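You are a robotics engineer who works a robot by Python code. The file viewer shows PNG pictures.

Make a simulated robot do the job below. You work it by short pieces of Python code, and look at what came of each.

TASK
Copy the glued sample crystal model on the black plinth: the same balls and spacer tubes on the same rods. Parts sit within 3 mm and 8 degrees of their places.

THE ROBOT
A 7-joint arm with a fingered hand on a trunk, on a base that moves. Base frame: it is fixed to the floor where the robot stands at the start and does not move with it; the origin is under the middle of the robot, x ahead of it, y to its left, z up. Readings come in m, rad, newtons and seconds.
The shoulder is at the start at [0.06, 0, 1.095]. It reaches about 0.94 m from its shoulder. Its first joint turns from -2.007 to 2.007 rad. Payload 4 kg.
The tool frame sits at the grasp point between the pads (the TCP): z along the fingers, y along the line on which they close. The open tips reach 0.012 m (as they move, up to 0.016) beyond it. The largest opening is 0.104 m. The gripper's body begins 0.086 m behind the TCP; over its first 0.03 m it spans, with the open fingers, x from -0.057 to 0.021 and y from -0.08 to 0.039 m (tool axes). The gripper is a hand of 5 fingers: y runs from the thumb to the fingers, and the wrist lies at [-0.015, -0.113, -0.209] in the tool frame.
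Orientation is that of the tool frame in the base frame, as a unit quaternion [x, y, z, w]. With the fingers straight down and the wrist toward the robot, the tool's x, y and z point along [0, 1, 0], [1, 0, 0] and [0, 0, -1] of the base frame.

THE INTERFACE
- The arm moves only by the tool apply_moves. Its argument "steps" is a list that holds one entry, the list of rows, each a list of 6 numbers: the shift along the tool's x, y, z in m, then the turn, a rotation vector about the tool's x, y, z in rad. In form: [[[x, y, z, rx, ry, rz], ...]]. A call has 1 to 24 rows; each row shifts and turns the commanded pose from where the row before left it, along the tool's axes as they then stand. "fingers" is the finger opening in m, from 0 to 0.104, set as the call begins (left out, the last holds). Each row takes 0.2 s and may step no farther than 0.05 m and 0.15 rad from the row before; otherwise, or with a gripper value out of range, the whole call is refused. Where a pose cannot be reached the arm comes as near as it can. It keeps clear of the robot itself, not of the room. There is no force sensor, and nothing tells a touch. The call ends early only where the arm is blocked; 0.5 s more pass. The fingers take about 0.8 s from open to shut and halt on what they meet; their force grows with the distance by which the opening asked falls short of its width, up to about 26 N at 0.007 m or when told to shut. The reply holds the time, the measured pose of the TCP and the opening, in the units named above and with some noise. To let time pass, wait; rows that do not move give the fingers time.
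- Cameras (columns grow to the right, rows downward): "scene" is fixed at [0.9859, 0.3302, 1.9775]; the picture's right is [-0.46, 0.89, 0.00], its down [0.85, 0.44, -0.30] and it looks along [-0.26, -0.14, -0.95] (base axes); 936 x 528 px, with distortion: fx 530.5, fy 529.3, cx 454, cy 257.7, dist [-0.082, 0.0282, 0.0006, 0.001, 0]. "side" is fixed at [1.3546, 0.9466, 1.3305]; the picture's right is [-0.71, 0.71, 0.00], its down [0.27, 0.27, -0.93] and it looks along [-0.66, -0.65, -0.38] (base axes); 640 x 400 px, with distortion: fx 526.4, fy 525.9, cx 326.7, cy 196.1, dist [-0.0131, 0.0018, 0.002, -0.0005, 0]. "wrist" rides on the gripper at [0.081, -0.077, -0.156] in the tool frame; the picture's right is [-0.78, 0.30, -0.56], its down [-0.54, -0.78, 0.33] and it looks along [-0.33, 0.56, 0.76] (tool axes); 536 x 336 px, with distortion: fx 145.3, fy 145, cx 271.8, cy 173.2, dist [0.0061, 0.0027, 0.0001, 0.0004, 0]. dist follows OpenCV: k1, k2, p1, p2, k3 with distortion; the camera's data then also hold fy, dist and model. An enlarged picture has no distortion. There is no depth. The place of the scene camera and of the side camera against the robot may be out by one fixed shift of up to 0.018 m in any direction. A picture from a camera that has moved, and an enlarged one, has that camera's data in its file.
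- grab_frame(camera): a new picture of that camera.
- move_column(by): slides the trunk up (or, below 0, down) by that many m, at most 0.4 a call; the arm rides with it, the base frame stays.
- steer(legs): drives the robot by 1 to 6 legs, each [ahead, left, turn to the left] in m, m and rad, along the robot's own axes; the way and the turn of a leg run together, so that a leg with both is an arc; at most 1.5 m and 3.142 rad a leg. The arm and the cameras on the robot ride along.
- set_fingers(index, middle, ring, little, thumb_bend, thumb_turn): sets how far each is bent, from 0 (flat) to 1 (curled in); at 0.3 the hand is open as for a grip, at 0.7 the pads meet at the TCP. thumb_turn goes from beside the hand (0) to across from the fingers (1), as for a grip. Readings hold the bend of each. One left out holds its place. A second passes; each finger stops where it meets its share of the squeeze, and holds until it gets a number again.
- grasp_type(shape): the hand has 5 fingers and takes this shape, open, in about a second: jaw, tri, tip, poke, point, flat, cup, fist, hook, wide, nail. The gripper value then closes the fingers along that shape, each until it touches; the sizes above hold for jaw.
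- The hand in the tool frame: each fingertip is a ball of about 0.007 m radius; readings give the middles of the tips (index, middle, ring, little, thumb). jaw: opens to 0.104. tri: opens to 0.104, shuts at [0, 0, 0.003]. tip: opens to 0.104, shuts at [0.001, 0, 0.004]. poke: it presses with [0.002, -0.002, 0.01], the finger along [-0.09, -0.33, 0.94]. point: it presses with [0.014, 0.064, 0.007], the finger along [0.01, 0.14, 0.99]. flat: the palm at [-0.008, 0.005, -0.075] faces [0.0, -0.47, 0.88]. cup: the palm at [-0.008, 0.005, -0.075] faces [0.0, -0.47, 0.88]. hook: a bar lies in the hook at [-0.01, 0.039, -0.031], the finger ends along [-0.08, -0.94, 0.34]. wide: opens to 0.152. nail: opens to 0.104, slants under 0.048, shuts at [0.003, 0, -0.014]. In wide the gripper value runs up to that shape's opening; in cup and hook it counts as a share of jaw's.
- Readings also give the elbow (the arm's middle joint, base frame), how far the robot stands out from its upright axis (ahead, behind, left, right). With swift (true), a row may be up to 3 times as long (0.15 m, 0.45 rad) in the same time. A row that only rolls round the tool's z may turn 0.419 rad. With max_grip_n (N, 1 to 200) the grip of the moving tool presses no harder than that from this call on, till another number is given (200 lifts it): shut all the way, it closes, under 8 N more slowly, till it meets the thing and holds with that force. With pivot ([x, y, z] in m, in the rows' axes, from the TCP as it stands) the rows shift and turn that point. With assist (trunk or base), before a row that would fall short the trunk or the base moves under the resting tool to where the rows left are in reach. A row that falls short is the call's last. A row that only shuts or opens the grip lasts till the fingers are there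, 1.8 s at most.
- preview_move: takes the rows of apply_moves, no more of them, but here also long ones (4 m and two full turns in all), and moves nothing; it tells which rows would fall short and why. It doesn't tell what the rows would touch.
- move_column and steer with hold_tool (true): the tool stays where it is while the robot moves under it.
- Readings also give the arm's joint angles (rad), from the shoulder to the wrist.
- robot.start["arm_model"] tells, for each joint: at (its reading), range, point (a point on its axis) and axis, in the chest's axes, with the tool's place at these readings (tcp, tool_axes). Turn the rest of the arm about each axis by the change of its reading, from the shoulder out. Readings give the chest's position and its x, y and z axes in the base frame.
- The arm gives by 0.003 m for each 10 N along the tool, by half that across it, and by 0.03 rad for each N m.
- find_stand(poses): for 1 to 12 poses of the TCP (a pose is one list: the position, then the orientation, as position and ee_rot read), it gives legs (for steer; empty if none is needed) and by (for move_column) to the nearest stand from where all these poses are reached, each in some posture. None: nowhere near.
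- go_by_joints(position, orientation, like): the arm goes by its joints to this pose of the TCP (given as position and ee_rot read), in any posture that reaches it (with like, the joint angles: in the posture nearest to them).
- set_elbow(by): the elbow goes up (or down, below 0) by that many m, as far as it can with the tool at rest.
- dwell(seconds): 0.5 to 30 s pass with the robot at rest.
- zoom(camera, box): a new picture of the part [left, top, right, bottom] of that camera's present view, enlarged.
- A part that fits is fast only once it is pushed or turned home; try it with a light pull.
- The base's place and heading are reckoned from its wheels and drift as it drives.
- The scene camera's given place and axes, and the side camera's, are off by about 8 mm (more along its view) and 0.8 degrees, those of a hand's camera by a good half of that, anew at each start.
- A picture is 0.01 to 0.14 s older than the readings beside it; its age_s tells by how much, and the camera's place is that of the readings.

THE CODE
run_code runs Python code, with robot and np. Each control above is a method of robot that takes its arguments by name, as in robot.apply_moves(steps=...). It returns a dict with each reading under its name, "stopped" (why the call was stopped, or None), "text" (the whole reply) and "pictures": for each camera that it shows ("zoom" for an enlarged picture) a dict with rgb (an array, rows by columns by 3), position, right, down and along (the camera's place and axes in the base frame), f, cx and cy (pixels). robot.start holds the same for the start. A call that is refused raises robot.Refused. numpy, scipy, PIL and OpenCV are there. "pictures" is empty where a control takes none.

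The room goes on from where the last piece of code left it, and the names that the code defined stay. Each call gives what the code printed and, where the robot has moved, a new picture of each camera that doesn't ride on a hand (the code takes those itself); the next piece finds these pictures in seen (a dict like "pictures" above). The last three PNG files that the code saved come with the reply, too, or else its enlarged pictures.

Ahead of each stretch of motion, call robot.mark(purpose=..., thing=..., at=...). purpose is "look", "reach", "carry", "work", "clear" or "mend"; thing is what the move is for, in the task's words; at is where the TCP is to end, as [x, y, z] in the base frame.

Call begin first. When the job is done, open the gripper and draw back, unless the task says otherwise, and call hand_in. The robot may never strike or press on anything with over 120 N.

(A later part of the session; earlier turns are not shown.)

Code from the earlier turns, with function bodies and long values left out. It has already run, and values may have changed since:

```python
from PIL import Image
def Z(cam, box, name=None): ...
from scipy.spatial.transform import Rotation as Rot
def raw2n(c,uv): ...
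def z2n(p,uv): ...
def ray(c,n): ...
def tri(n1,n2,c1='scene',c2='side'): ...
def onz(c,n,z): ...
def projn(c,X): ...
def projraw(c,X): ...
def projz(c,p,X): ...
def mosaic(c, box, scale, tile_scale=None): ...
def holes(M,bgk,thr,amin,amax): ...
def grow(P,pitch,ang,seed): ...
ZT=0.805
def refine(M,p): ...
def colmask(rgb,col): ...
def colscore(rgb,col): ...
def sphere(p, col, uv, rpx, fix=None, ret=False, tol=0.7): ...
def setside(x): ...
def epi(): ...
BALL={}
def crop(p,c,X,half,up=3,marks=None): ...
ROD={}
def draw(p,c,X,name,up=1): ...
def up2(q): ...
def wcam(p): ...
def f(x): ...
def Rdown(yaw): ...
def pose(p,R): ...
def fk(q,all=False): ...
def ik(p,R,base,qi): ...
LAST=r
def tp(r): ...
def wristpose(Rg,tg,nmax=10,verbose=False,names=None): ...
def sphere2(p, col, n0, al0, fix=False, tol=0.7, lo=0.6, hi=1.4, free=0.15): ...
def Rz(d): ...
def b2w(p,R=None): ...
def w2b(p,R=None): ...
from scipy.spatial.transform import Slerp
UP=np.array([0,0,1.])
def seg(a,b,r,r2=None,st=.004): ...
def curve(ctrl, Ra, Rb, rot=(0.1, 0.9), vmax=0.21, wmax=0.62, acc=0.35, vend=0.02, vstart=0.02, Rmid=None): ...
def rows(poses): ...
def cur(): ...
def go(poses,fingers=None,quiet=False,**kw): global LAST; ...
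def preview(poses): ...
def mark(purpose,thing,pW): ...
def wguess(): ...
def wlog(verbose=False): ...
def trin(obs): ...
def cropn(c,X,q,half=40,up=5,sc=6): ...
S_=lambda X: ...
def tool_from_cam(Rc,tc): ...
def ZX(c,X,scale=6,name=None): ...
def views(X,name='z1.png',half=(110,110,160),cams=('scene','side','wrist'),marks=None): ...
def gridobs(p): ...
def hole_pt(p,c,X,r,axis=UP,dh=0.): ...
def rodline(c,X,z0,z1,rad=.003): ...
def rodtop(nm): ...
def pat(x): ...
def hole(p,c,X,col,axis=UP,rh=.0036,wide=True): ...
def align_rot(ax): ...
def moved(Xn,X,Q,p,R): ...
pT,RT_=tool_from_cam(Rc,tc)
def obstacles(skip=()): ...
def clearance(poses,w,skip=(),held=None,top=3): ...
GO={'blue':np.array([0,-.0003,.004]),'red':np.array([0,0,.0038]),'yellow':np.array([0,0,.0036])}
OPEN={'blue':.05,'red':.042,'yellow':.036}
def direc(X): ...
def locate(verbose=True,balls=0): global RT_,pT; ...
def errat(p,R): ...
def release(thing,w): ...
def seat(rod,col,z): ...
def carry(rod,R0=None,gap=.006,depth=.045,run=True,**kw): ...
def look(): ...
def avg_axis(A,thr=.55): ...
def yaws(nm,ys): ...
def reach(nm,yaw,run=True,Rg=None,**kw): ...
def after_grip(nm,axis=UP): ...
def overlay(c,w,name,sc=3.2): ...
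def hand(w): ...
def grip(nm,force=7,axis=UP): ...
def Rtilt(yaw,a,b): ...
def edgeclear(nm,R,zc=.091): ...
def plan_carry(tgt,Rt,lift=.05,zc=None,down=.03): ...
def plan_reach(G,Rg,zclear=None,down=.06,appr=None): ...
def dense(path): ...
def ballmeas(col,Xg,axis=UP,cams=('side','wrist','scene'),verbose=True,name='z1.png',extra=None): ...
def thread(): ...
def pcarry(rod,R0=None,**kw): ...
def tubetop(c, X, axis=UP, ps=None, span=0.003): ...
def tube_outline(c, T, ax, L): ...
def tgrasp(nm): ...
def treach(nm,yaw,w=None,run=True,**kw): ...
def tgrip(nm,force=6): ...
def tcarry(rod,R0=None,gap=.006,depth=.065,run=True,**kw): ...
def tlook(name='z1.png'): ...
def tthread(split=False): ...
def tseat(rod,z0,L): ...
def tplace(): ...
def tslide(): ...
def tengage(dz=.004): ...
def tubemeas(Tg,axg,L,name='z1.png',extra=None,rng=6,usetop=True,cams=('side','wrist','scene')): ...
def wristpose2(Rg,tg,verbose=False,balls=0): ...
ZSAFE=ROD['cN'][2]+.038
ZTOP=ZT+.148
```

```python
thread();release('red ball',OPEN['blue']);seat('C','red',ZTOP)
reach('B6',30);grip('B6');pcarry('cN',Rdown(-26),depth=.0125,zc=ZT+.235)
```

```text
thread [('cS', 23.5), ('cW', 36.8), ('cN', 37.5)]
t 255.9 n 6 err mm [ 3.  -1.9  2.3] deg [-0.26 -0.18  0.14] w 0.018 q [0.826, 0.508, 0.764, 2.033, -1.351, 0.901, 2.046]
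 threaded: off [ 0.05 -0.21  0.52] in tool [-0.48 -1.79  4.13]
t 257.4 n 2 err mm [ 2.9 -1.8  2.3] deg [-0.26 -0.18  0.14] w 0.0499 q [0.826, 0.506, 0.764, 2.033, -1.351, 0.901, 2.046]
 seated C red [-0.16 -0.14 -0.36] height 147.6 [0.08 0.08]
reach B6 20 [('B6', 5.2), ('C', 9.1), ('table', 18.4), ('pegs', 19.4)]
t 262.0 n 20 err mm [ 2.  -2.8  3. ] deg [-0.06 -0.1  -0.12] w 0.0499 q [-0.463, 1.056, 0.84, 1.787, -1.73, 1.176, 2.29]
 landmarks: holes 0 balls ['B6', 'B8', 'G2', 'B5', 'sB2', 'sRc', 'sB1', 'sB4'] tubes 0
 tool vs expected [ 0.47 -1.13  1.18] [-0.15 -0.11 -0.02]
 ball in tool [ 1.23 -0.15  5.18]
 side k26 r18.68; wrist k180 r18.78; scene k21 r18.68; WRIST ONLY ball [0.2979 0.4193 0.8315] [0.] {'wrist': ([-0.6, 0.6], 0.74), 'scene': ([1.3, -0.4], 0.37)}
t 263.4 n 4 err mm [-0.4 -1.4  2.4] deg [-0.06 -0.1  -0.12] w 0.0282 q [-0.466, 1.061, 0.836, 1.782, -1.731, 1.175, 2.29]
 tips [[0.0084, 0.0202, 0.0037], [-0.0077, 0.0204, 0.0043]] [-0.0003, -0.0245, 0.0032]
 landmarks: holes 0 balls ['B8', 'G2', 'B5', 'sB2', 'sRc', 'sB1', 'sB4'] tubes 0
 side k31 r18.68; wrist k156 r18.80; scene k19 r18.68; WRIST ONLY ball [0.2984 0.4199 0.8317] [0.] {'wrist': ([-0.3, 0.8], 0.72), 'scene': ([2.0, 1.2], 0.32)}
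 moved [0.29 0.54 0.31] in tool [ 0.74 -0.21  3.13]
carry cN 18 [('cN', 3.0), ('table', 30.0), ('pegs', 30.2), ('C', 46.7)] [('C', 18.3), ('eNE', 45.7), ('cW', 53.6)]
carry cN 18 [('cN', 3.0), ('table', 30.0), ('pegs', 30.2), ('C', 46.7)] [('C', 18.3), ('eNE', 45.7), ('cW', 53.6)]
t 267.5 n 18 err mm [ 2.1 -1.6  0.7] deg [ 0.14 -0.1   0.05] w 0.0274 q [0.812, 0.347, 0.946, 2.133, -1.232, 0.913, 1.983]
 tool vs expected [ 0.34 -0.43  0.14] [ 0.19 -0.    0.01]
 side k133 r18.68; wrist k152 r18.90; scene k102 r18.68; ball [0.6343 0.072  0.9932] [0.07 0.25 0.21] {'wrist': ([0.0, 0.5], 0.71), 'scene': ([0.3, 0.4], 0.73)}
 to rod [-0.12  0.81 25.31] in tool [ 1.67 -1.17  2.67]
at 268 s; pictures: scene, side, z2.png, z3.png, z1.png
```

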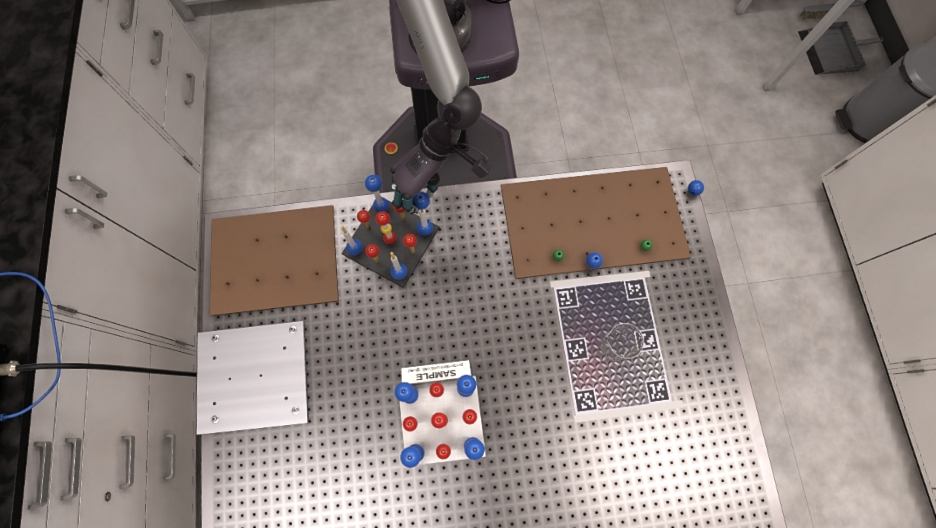

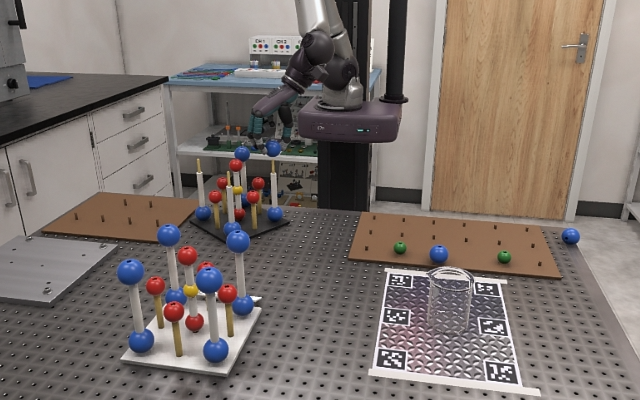

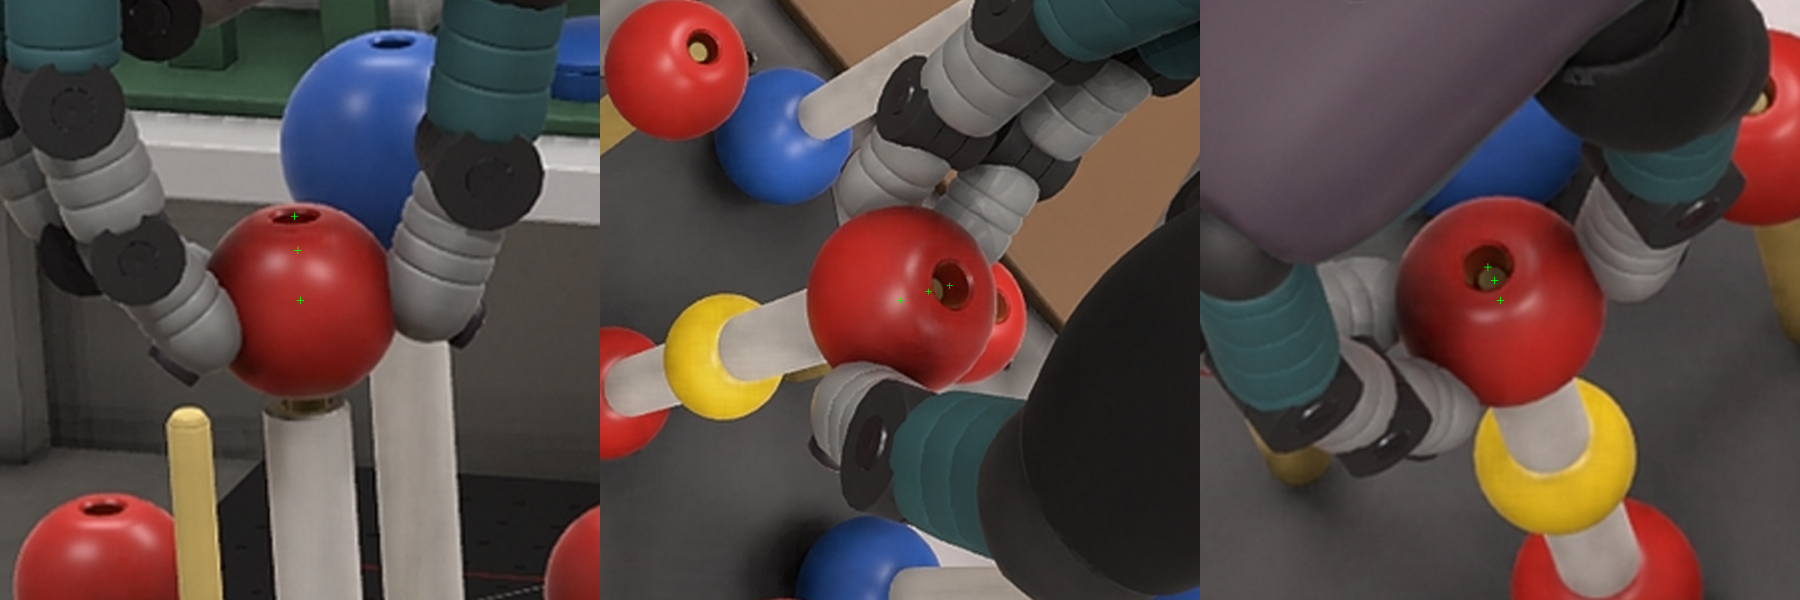

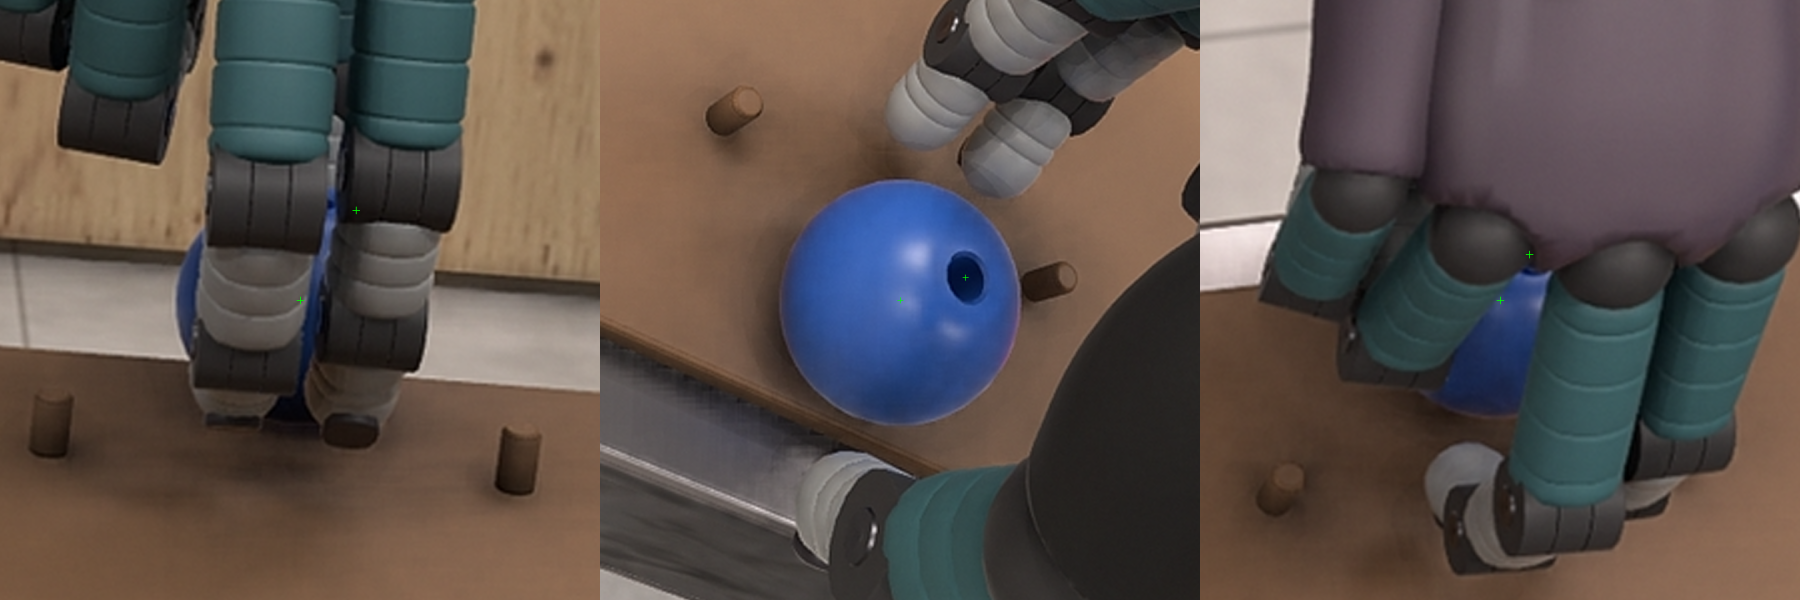

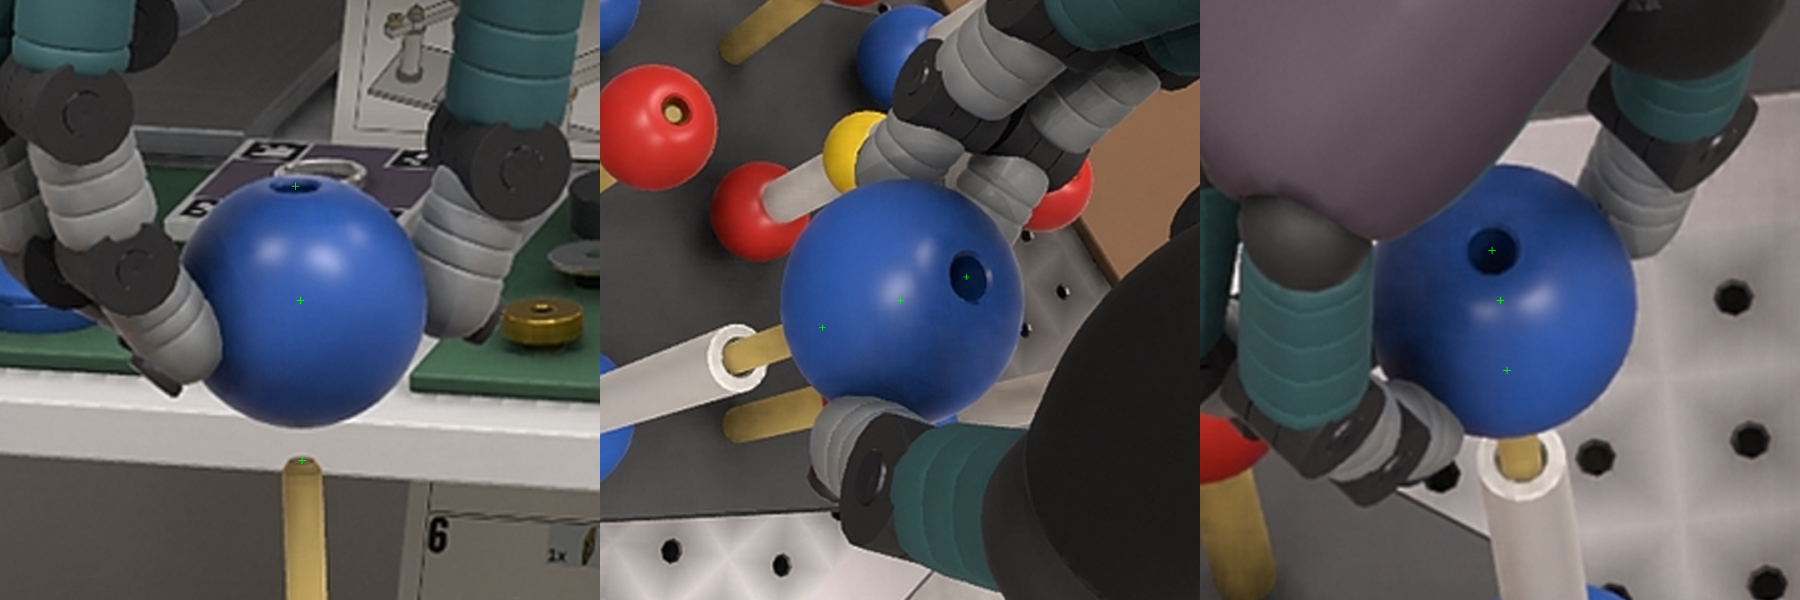

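```python
thread();release('blue ball',OPEN['blue']);seat('cN','blue',ZTOP)
reach('B5',3);grip('B5');pcarry('cE',Rdown(-36),depth=.0125,zc=ZT+.235)
```

```text
thread [('C', 16.8), ('eNE', 45.2), ('cW', 51.8)]
t 269.2 n 6 err mm [ 2.4 -2.2  1.6] deg [-0.34  0.05  0.05] w 0.0274 q [0.731, 0.45, 0.862, 2.164, -1.382, 0.908, 2.136]
 threaded: off [-0.21 -0.55  0.16] in tool [ 1.78 -1.22  2.8 ]
t 270.9 n 2 err mm [ 2.1 -2.1  1.6] deg [-0.34  0.05  0.05] w 0.05 q [0.731, 0.449, 0.862, 2.164, -1.382, 0.908, 2.136]
 seated cN blue [-0.27  0.31 -0.11] height 147.9 [0.07 0.07]
reach B5 16 [('B5', 5.2), ('cN', 5.4), ('pegs', 16.9), ('table', 18.4)]
t 274.6 n 16 err mm [ 1.3 -1.6  2.3] deg [ 0.08 -0.08 -0.17] w 0.05 q [-0.222, 1.173, 0.775, 1.372, -1.595, 1.194, 2.091]
 landmarks: holes 7 balls ['G2', 'B5', 'sB2', 'sB4', 'sRc', 'sB1', 'sB3'] tubes 0
 tool vs expected [0.13 0.67 1.16] [ 0.01 -0.07 -0.16]
 ball in tool [-0.68 -0.46  5.16]
 side k83 r18.68; wrist k158 r18.65; ball [0.525  0.4542 0.8315] [0.11 0.11] {'wrist': ([-0.9, 1.2], 0.72), 'scene': ([21.8, 20.6], 0.27)}
t 276.0 n 4 err mm [ 0.5 -2.6  1.4] deg [ 0.08 -0.08 -0.17] w 0.0282 q [-0.22, 1.173, 0.773, 1.375, -1.597, 1.192, 2.094]
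 tips [[0.0089, 0.019, 0.0044], [-0.009, 0.0203, 0.0037]] [-0.0002, -0.024, 0.0019]
 landmarks: holes 7 balls ['G2', 'sB2', 'sB4', 'sRc', 'sB1', 'sB3'] tubes 0
 side k96 r18.68; wrist k154 r18.64; scene k16 r18.68; ball [0.5246 0.4539 0.8318] [0.09 0.09] {'wrist': ([-0.3, 1.7], 0.7), 'scene': ([22.4, 19.1], 0.2)}
 moved [-0.46 -0.15  0.33] in tool [ 0.22 -1.12  3.34]
carry cE 17 [('cE', 3.0), ('pegs', 21.8), ('table', 30.5), ('G1', 54.6)] [('C', 39.2), ('eNE', 50.2), ('eSE', 51.5)]
carry cE 17 [('cE', 3.0), ('pegs', 21.8), ('table', 30.5), ('G1', 54.6)] [('C', 39.2), ('eNE', 50.2), ('eSE', 51.5)]
t 279.9 n 17 err mm [ 0.6 -2.2  1.9] deg [-0.01  0.14 -0.02] w 0.0274 q [0.724, 0.63, 0.81, 1.737, -1.274, 1.08, 1.897]
 tool vs expected [ 0.33 -1.03  0.1 ] [-0.13  0.17 -0.04]
 side k125 r18.68; wrist k154 r18.72; scene k98 r18.68; ball [0.7545 0.0674 0.9921] [0.16 0.23 0.11] {'wrist': ([-0.6, -0.9], 0.7), 'scene': ([-0.3, -1.5], 0.77)}
 to rod [ 0.11 -1.19 24.2 ] in tool [-0.04 -1.2   3.92]
at 280 s; pictures: scene, side, z2.png, z3.png, z1.png
```

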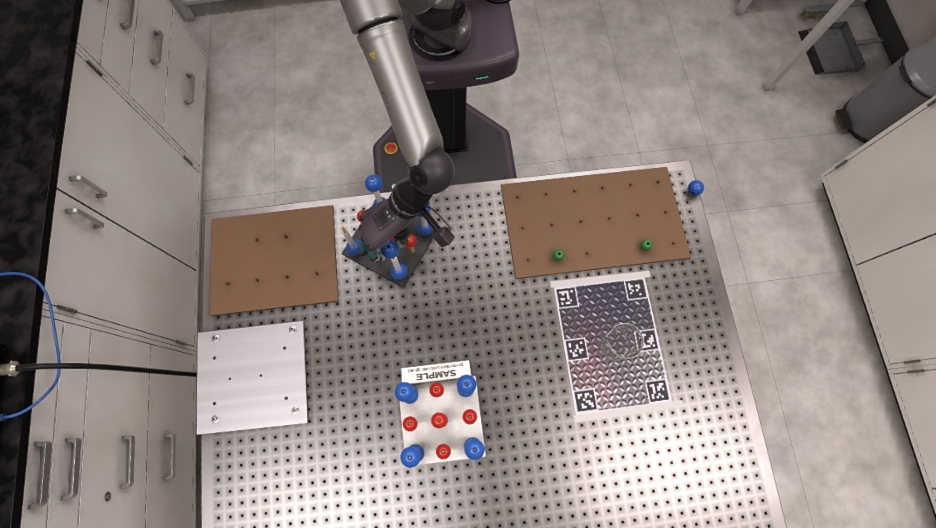

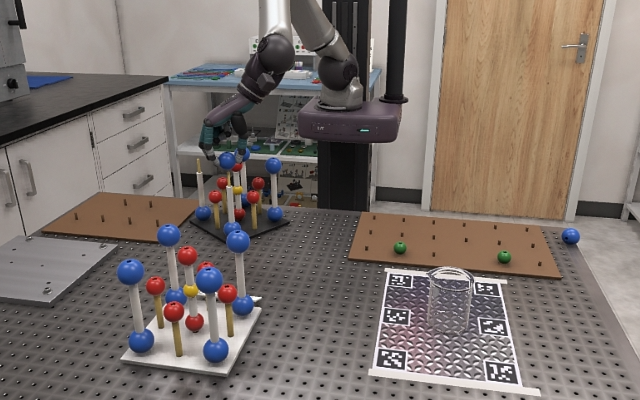

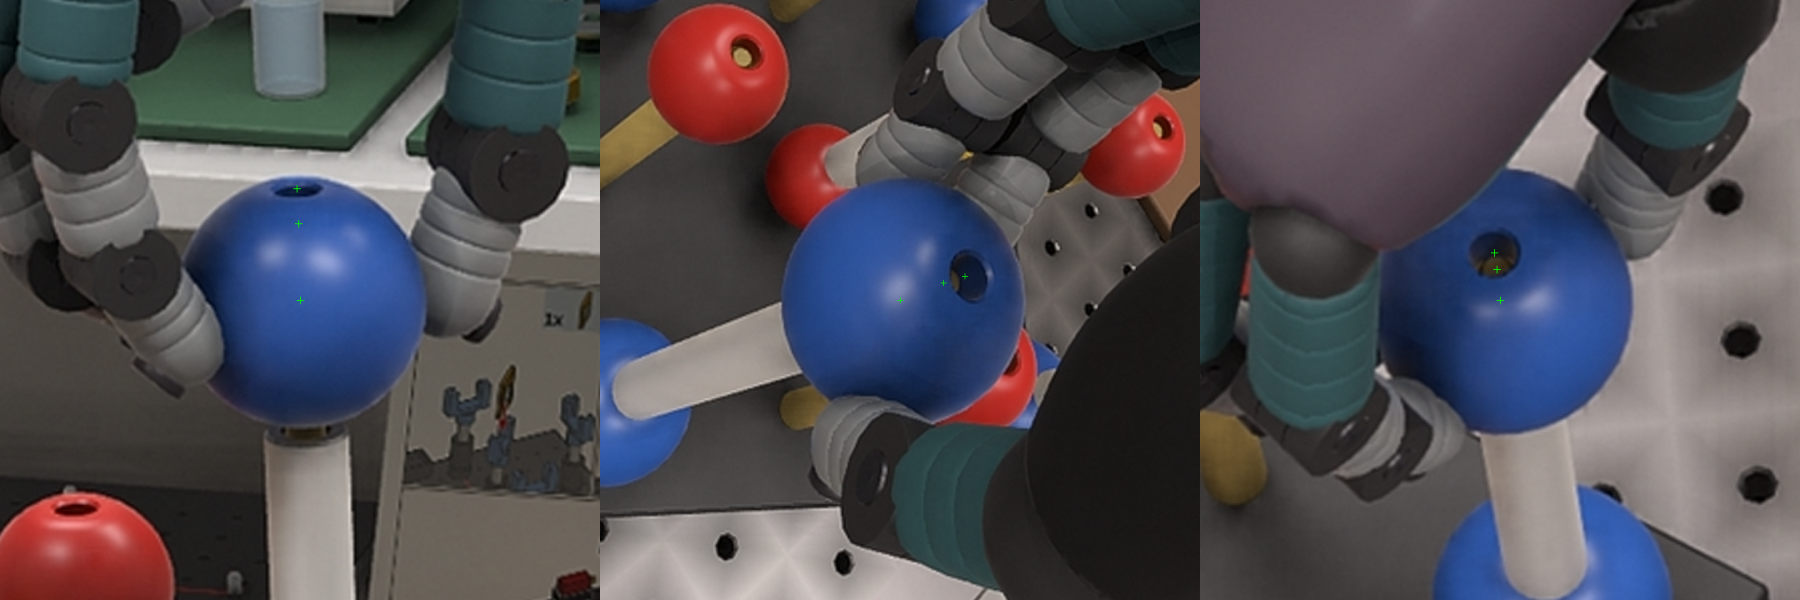

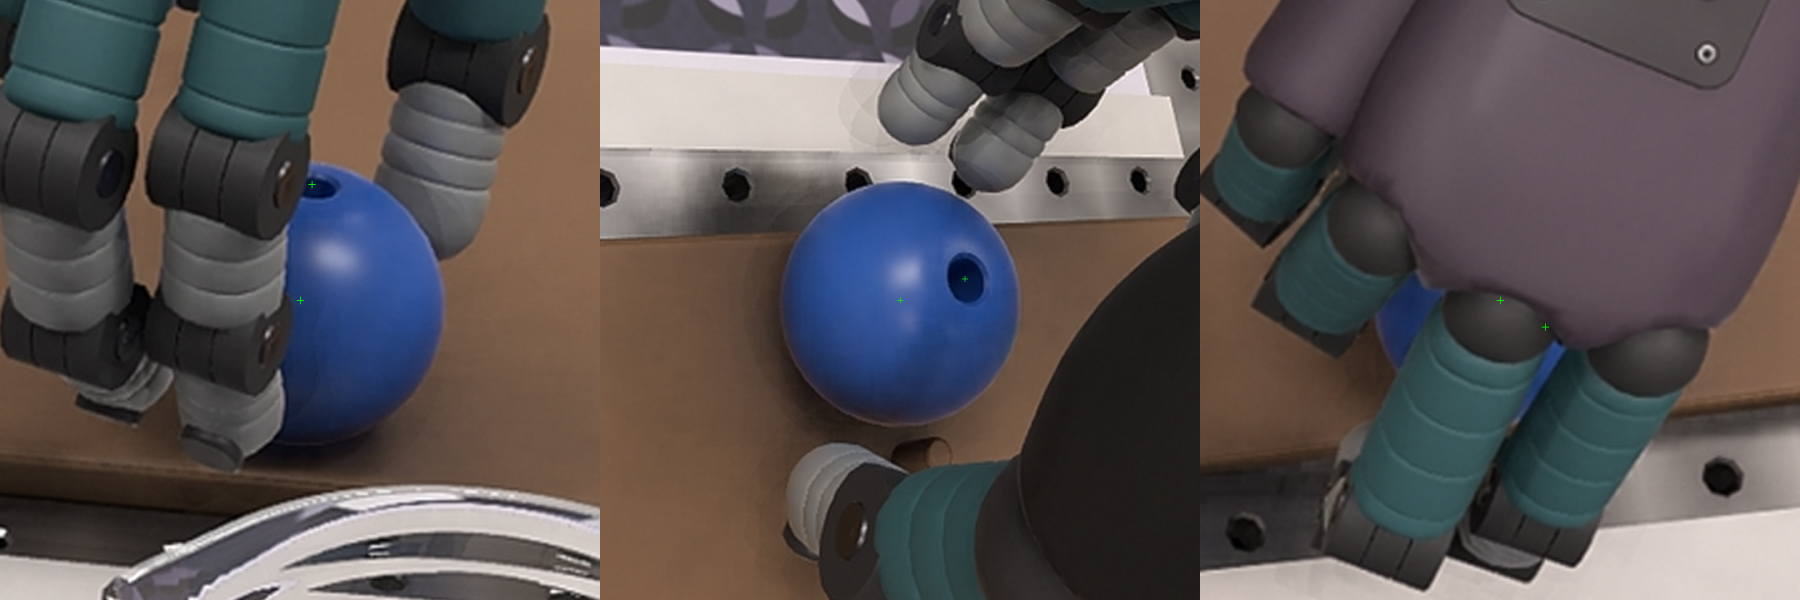

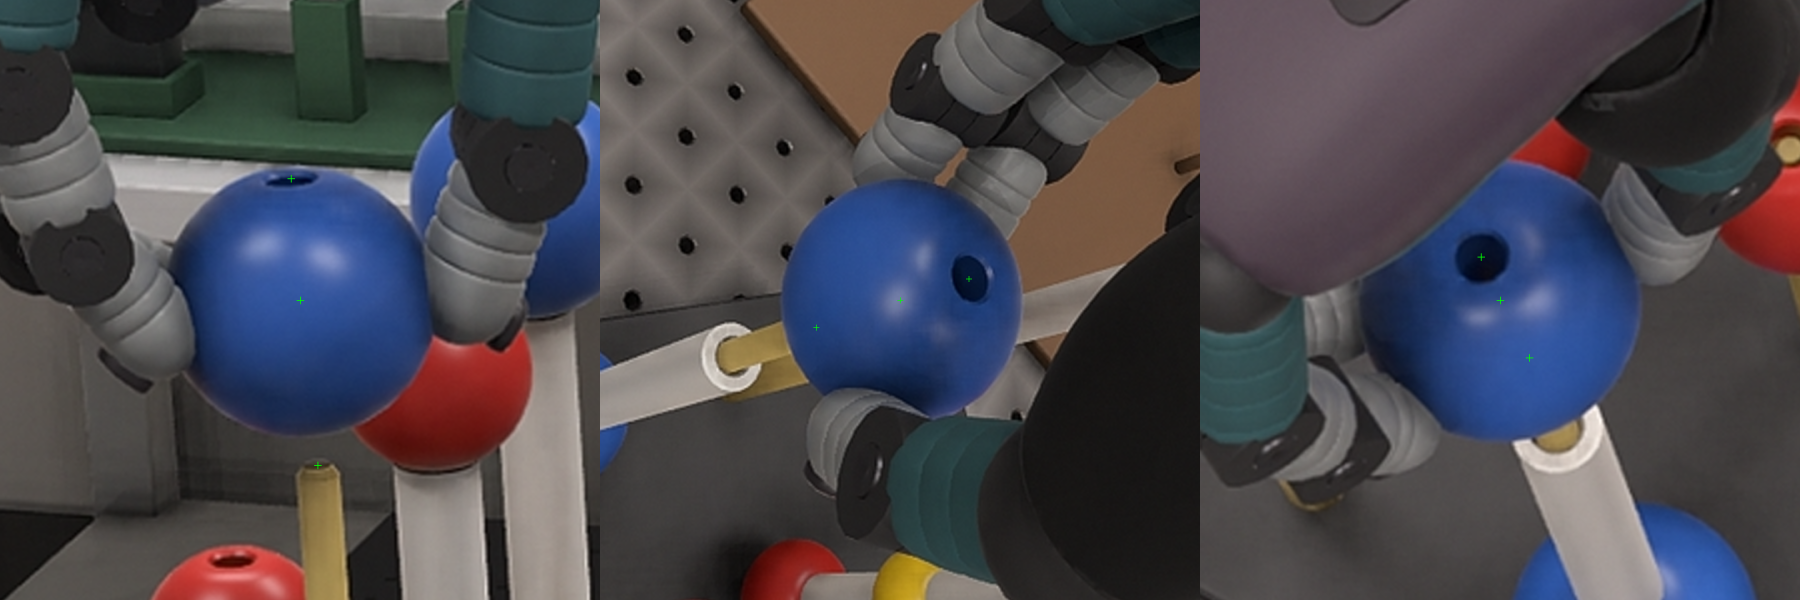

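```python
thread();OPEN['blue']=.058;release('blue ball',OPEN['blue']);seat('cE','blue',ZTOP)
b8=np.array([0.9926,-0.1179,0.0296])
X,A=ballmeas('blue',BALL['B8'],b8,cams=('side','scene'),name='z1.png');print((X-BALL['B8'])*1e3,A);BALL['B8']=X
b8=A['side'][0]*.65+A['scene'][0]*.35;b8/=np.linalg.norm(b8);az8=np.degrees(np.arctan2(b8[1],b8[0]));print(b8,az8)
baseW=[0.2164,-0.127,0.615,1.094]
for b in (-45,-50,-55):
  for dy in (0,-15):
    Rg=Rtilt(az8+90+dy,0,b);G=X-Rg@GO['blue'];a=Rg.T@-b8
    q,e=ik(*w2b(G,Rg),baseW,np.array(LAST['joint angles']))
    print(b,dy,'bore in tool',a.round(2),clearance([(G,Rg)],.058,skip=['B8']),q.round(2),round(e,4))
for yaw in (-20,-10,0,10,20):
    Rt=Rtilt(yaw,0,40);G=np.r_[ROD['cS'][:2],ZTOP+.002]-Rt@GO['blue'];q,e=ik(*w2b(G,Rt),baseW,np.array([.7,.5,.5,2,0,.7,0]))
    print(yaw,clearance([(G+[0,0,z],Rt) for z in(0,.03)],.05,skip=['cS']),q.round(2),round(e,4),'own rod',clearance([(G,Rt)],.03,skip=[n for n in ROD if n!='cS'],top=1))
```

```text
thread [('C', 41.0), ('eNE', 50.7), ('eSE', 52.5)]
t 281.6 n 6 err mm [ 2.6 -2.8  2.5] deg [-0.14  0.04 -0.02] w 0.0278 q [0.682, 0.709, 0.771, 1.747, -1.356, 1.079, 1.976]
 threaded: off [0.25 0.34 0.18] in tool [ 0.26 -1.27  3.86]
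t 283.2 n 2 err mm [ 2.7 -2.6  2.5] deg [-0.14  0.04 -0.02] w 0.0584 q [0.682, 0.709, 0.771, 1.745, -1.356, 1.077, 1.976]
 seated cE blue [-0.15  0.1  -0.06] height 147.9 [0.03 0.03]
 side k146 r18.68; scene k175 r18.68; ball [0.2344 0.6055 0.8225] [0.02 0.02] {'scene': ([56.8, -7.4], 0.45)}
[0.0957 0.1778 0.0267] {'side': (array([ 0.9905, -0.1364,  0.0142]), np.float32(0.70479614)), 'scene': (array([ 0.9916, -0.129 ,  0.0093]), np.float32(0.45017478))}
[ 0.9909 -0.1339  0.0125] -7.692950073211432
-45 0 bore in tool [ 0.72 -0.   -0.7 ] [('table', 3.8), ('pegs', 50.3), ('G2', 181.9)] [-1.43  1.37 -0.38  0.86 -0.82  0.81  0.83] 0.0
-45 -15 bore in tool [ 0.69 -0.26 -0.67] [('table', 3.8), ('pegs', 57.1), ('G2', 177.4)] [-1.36  1.54 -0.36  0.46 -0.66  1.18  0.77] 0.0001
-50 0 bore in tool [ 0.65 -0.   -0.76] [('table', 3.3), ('pegs', 50.3), ('G2', 181.9)] [-1.44  1.42 -0.39  0.8  -0.84  0.88  0.81] 0.0
-50 -15 bore in tool [ 0.63 -0.26 -0.73] [('table', 3.3), ('pegs', 57.1), ('G2', 177.9)] [-1.35  1.64 -0.41  0.29 -0.65  1.29  0.7 ] 0.0001
-55 0 bore in tool [ 0.58 -0.   -0.81] [('table', 2.8), ('pegs', 50.3), ('G2', 181.9)] [-1.46  1.47 -0.42  0.74 -0.86  0.95  0.79] 0.0
-55 -15 bore in tool [ 0.56 -0.26 -0.78] [('table', 2.8), ('pegs', 57.1), ('G2', 178.6)] [-1.32  1.78 -0.49  0.03 -0.62  1.43  0.6 ] 0.0144
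-20 [('C', 35.4), ('eSW', 46.5), ('cW', 50.9)] [ 1.45  0.67  0.77  2.12 -0.44 -0.26  0.68] 0.0 own rod [('cS', 10.9)]
-10 [('C', 39.5), ('eSW', 45.4), ('cW', 53.0)] [ 0.5   0.6  -0.42  2.04  1.9   0.81 -1.42] 0.0 own rod [('cS', 10.9)]
0 [('C', 44.3), ('eSW', 45.1), ('cW', 56.1)] [ 0.73  0.62 -0.19  1.94  1.64  0.82 -1.4 ] 0.0 own rod [('cS', 10.9)]
10 [('eSW', 45.6), ('C', 49.6), ('cW', 60.4)] [ 0.94  0.66  0.04  1.83  1.36  0.83 -1.33] 0.0 own rod [('cS', 10.9)]
20 [('eSW', 47.0), ('C', 55.1), ('eSE', 62.4)] [ 1.11  0.74  0.27  1.71  1.06  0.85 -1.23] 0.0 own rod [('cS', 10.9)]
at 283 s; pictures: scene, side, z2.png, z1.png
```

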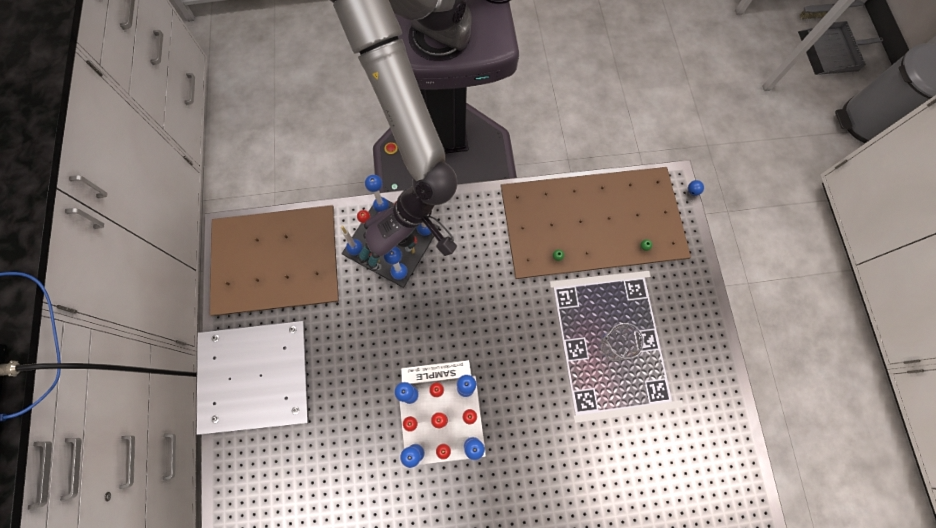

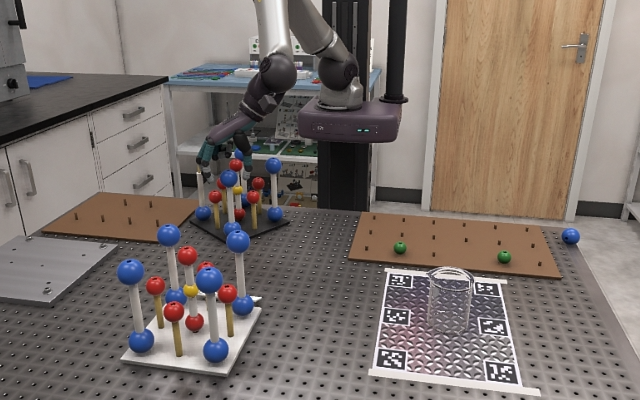

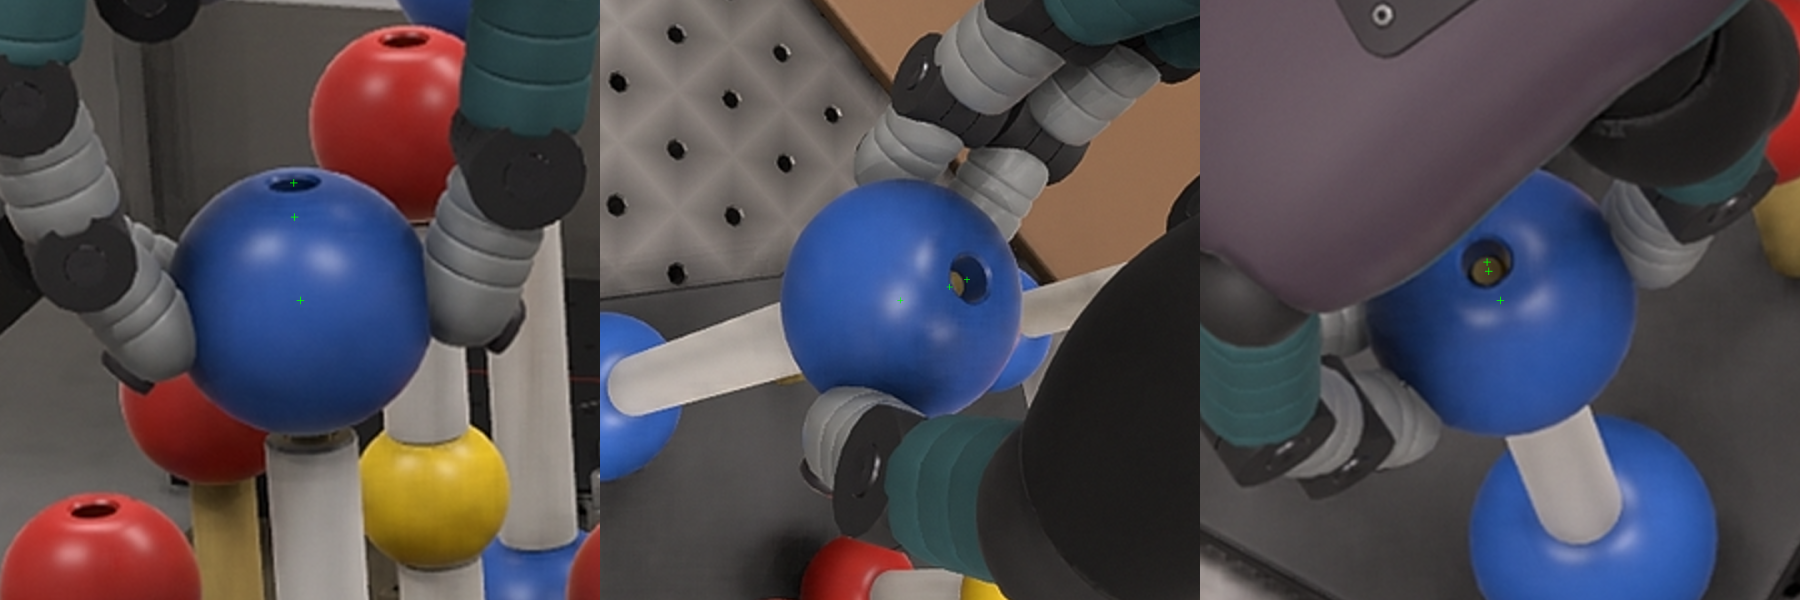

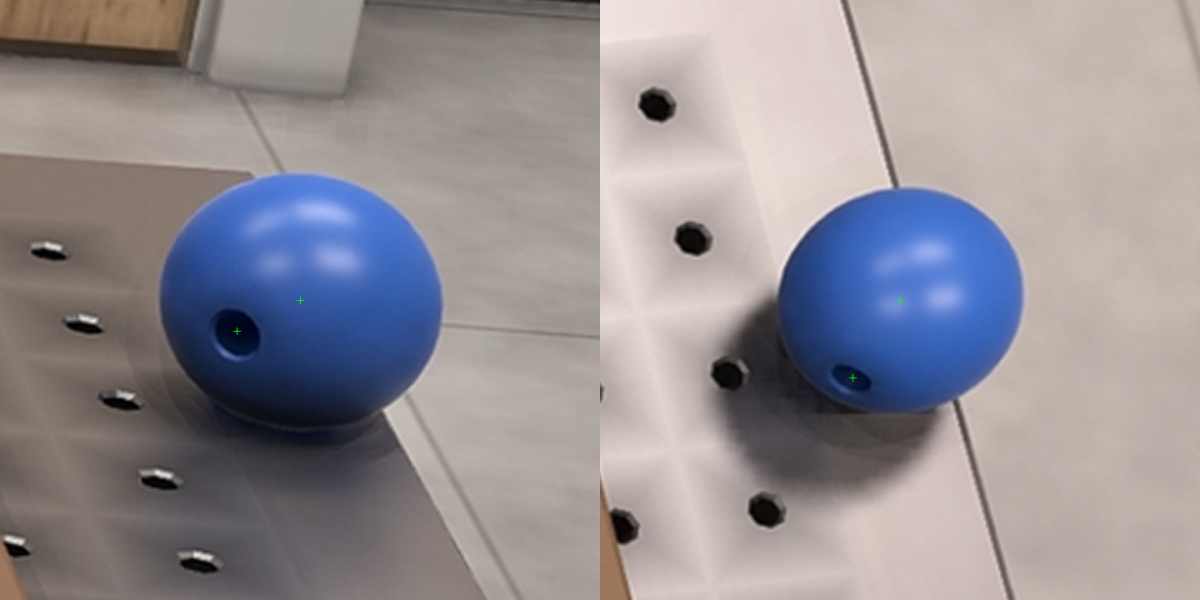

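```python
def simq(path,q,start=None):
    Rb=Rot.from_rotvec([0,0,baseW[2]]).as_matrix();out=[];P=[start or cur()]+list(path)
    for (a,A),(b,B) in zip(P[:-1],P[1:]):
        for u in (.25,.5,.75,1):
            p,R=w2b(a+(b-a)*u,Slerp([0,1],Rot.from_matrix([A,B]))(u).as_matrix());pc=Rb.T@(p-[baseW[0],baseW[1],baseW[3]]);Rc=Rb.T@R
            for it in range(3):
                x,X=fk(q);e=np.r_[pc-x,.3*Rot.from_matrix(Rc@X.T).as_rotvec()];J=np.zeros((6,7))
                for i in range(7):
                    y,Y=fk(q+1e-5*np.eye(7)[i]);J[:,i]=np.r_[y-x,.3*Rot.from_matrix(Y@X.T).as_rotvec()]/1e-5
                q=q+J.T@np.linalg.solve(J@J.T+1e-5*np.eye(6),e)
        out.append(q.copy())
    return np.array(out)
Rg=Rtilt(az8+90,0,-45);G8=BALL['B8']-Rg@np.array([0,0,.004])+[0,0,.0005];ap=(-Rg[:,2]+2*UP);ap/=np.linalg.norm(ap)
H8=G8+ap*.045;p,R=cur();Hc=H8-errat(H8,Rg);dxy=np.r_[(Hc-p)[:2],0]
ctrl=[p,p+[0,0,.025],np.r_[p[:2],ZSAFE],np.r_[p[:2],ZSAFE+.04]+dxy*.05,np.r_[p[:2],ZSAFE+.03]+dxy*.6,Hc+ap*.07,Hc+ap*.025,Hc]
path8=curve(ctrl,R,Rg,rot=(.06,.95),vmax=.235,wmax=.7)
print(len(path8),clearance(dense(path8),.058,top=4),errat(H8,Rg));Q=simq(path8,np.array(LAST['joint angles']));print(Q[::3].round(2),Q[-1].round(2))
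print(robot.preview_move(steps=[rows(path8)[0][:24]])['text'])
for yaw in (10,25):
    Rt=Rtilt(yaw,0,45);tgt=ROD['cS']+[0,0,.025]-Rt@GO['blue'];d=np.r_[(tgt-G8)[:2],0];top=ZT+.25
    pc_=curve([G8,G8+[0,0,.03],G8+[0,0,.07],np.r_[G8[:2],top]+d*.2,np.r_[tgt[:2],top]-d*.1,np.r_[tgt[:2],top-.01],tgt+[0,0,.012],tgt],Rg,Rt,rot=(.04,.96),vmax=.24,wmax=.72)
    Q2=simq(pc_,Q[-1],(G8,Rg));print(yaw,len(pc_),clearance(pc_[2:],.03,skip=['B8']));print(Q2[::2].round(2),np.abs(np.diff(Q2,axis=0)).max(0).round(2))
```

```text
23 [('cE', 9.8), ('B8', 29.2), ('C', 45.2), ('table', 47.9)] [-0.0035 -0.0019  0.0004]
[[ 0.68  0.7   0.78  1.74 -1.34  1.09  1.96]
 [ 0.63  0.55  0.89  1.77 -1.23  1.2   1.88]
 [ 0.34  0.54  0.96  1.85 -1.32  1.34  1.92]
 [ 0.01  0.64  0.98  1.82 -1.45  1.48  1.83]
 [-0.28  0.78  0.95  1.71 -1.6   1.55  1.63]
 [-0.55  0.95  0.91  1.52 -1.75  1.53  1.34]
 [-0.81  1.16  0.86  1.18 -1.85  1.43  1.01]
 [-0.97  1.38  0.81  0.88 -1.91  1.31  0.87]] [-0.97  1.4   0.81  0.88 -1.92  1.3   0.88]
every row is in reach
fingertips at the last pose, as now bent (base frame): [[0.215, 0.633, 0.845], [0.228, 0.632, 0.858], [0.192, 0.593, 0.912], [0.196, 0.591, 0.924], [0.213, 0.56, 0.852]]
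10 24 [('cS', 19.6), ('C', 62.3), ('cN', 68.8)]
[[-0.96  1.44  0.78  0.88 -1.95  1.28  0.92]
 [-0.89  1.3   0.82  1.03 -1.91  1.32  0.95]
 [-0.69  1.08  0.9   1.36 -1.86  1.34  1.12]
 [-0.42  0.86  1.01  1.67 -1.81  1.28  1.33]
 [-0.08  0.66  1.14  1.95 -1.78  1.12  1.55]
 [ 0.4   0.46  1.32  2.17 -1.78  0.84  1.76]
 [ 1.06  0.39  1.62  2.32 -1.88  0.52  1.92]
 [ 1.5   0.58  1.72  2.36 -1.9   0.34  1.84]
 [ 1.69  0.36  1.41  2.29 -1.75 -0.22  1.75]
 [ 1.6   0.44  1.05  2.12 -2.05 -0.45  2.03]
 [ 1.52  0.58  0.82  1.89 -2.25 -0.62  2.22]
 [ 1.49  0.73  0.75  1.8  -2.3  -0.62  2.2 ]] [0.34 0.22 0.25 0.16 0.17 0.38 0.16]
25 24 [('cS', 19.6), ('C', 67.3), ('cN', 68.9)]
[[-0.96  1.44  0.78  0.88 -1.95  1.28  0.92]
 [-0.88  1.3   0.83  1.03 -1.91  1.31  0.94]
 [-0.67  1.07  0.91  1.36 -1.85  1.32  1.09]
 [-0.39  0.86  1.03  1.67 -1.79  1.23  1.27]
 [-0.02  0.66  1.18  1.94 -1.74  1.04  1.44]
 [ 0.51  0.49  1.39  2.15 -1.72  0.73  1.56]
 [ 1.11  0.52  1.65  2.27 -1.7   0.45  1.53]
 [ 1.47  0.78  1.71  2.28 -1.42  0.37  1.1 ]
 [ 1.64  1.16  1.73  2.16 -1.16  0.56  0.67]
 [ 1.73  1.39  1.74  1.97 -0.99  0.77  0.41]
 [ 1.74  1.51  1.74  1.71 -0.88  0.96  0.23]
 [ 1.73  1.6   1.69  1.6  -0.89  0.99  0.13]] [0.32 0.2  0.14 0.17 0.18 0.17 0.27]
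at 283 s; pictures: scene, side
```

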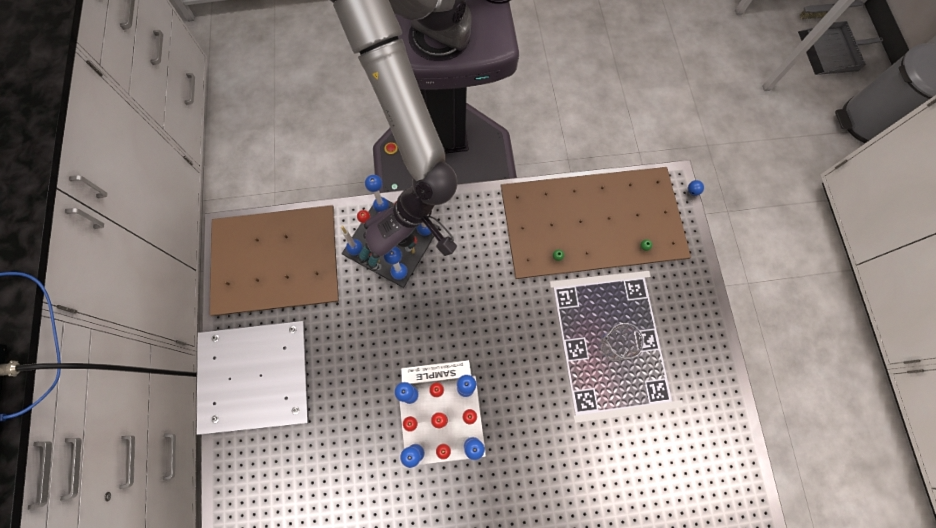

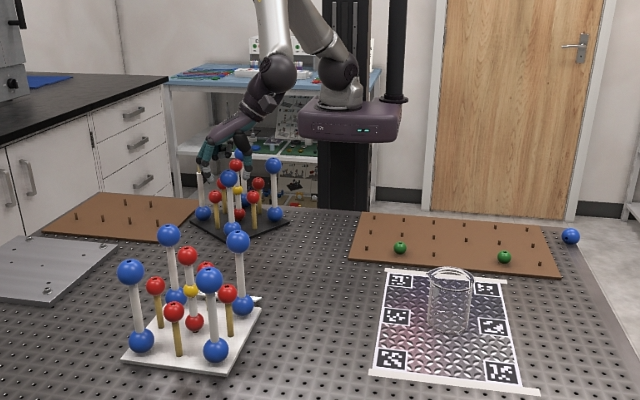

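```python
for nm,rod in(('mW','cW'),('mN','cN'),('mE','cE')): pass
mark('reach','blue ball',G8);go(path8);locate(balls=8)
X,A=ballmeas('blue',BALL['B8'],b8,name='z1.png');print('ball in tool',((BALL['B8']-pT)@RT_*1e3).round(2),'wanted',((BALL['B8']-H8)@Rg*1e3).round(2))
overlay('side',.058,'z2.png')
Image.fromarray(robot.grab_frame(camera='wrist')['pictures']['wrist']['rgb']).resize((1072,672),Image.LANCZOS).save('z3.png')
```

```text
t 288.4 n 23 err mm [-0.9 -1.7  1.5] deg [-0.14 -0.    0.13] w 0.0584 q [-0.956, 1.377, 0.801, 0.913, -1.915, 1.307, 0.895]
 landmarks: holes 0 balls ['B8', 'G2', 'sB4', 'sRc'] tubes 0
 tool vs expected [-0.83 -0.77  0.14] [-0.22 -0.06  0.15]
 side k147 r18.68; wrist k139 r18.77; scene k177 r18.68; ball [0.2344 0.6055 0.8225] [0.01 0.01 0.02] {'wrist': ([53.9, -10.2], 0.05), 'scene': ([56.8, -7.3], 0.44)}
ball in tool [22.74  0.97 43.76] wanted [23.1  -0.   43.18]
at 288 s; pictures: scene, side, z1.png, z2.png, z3.png
```

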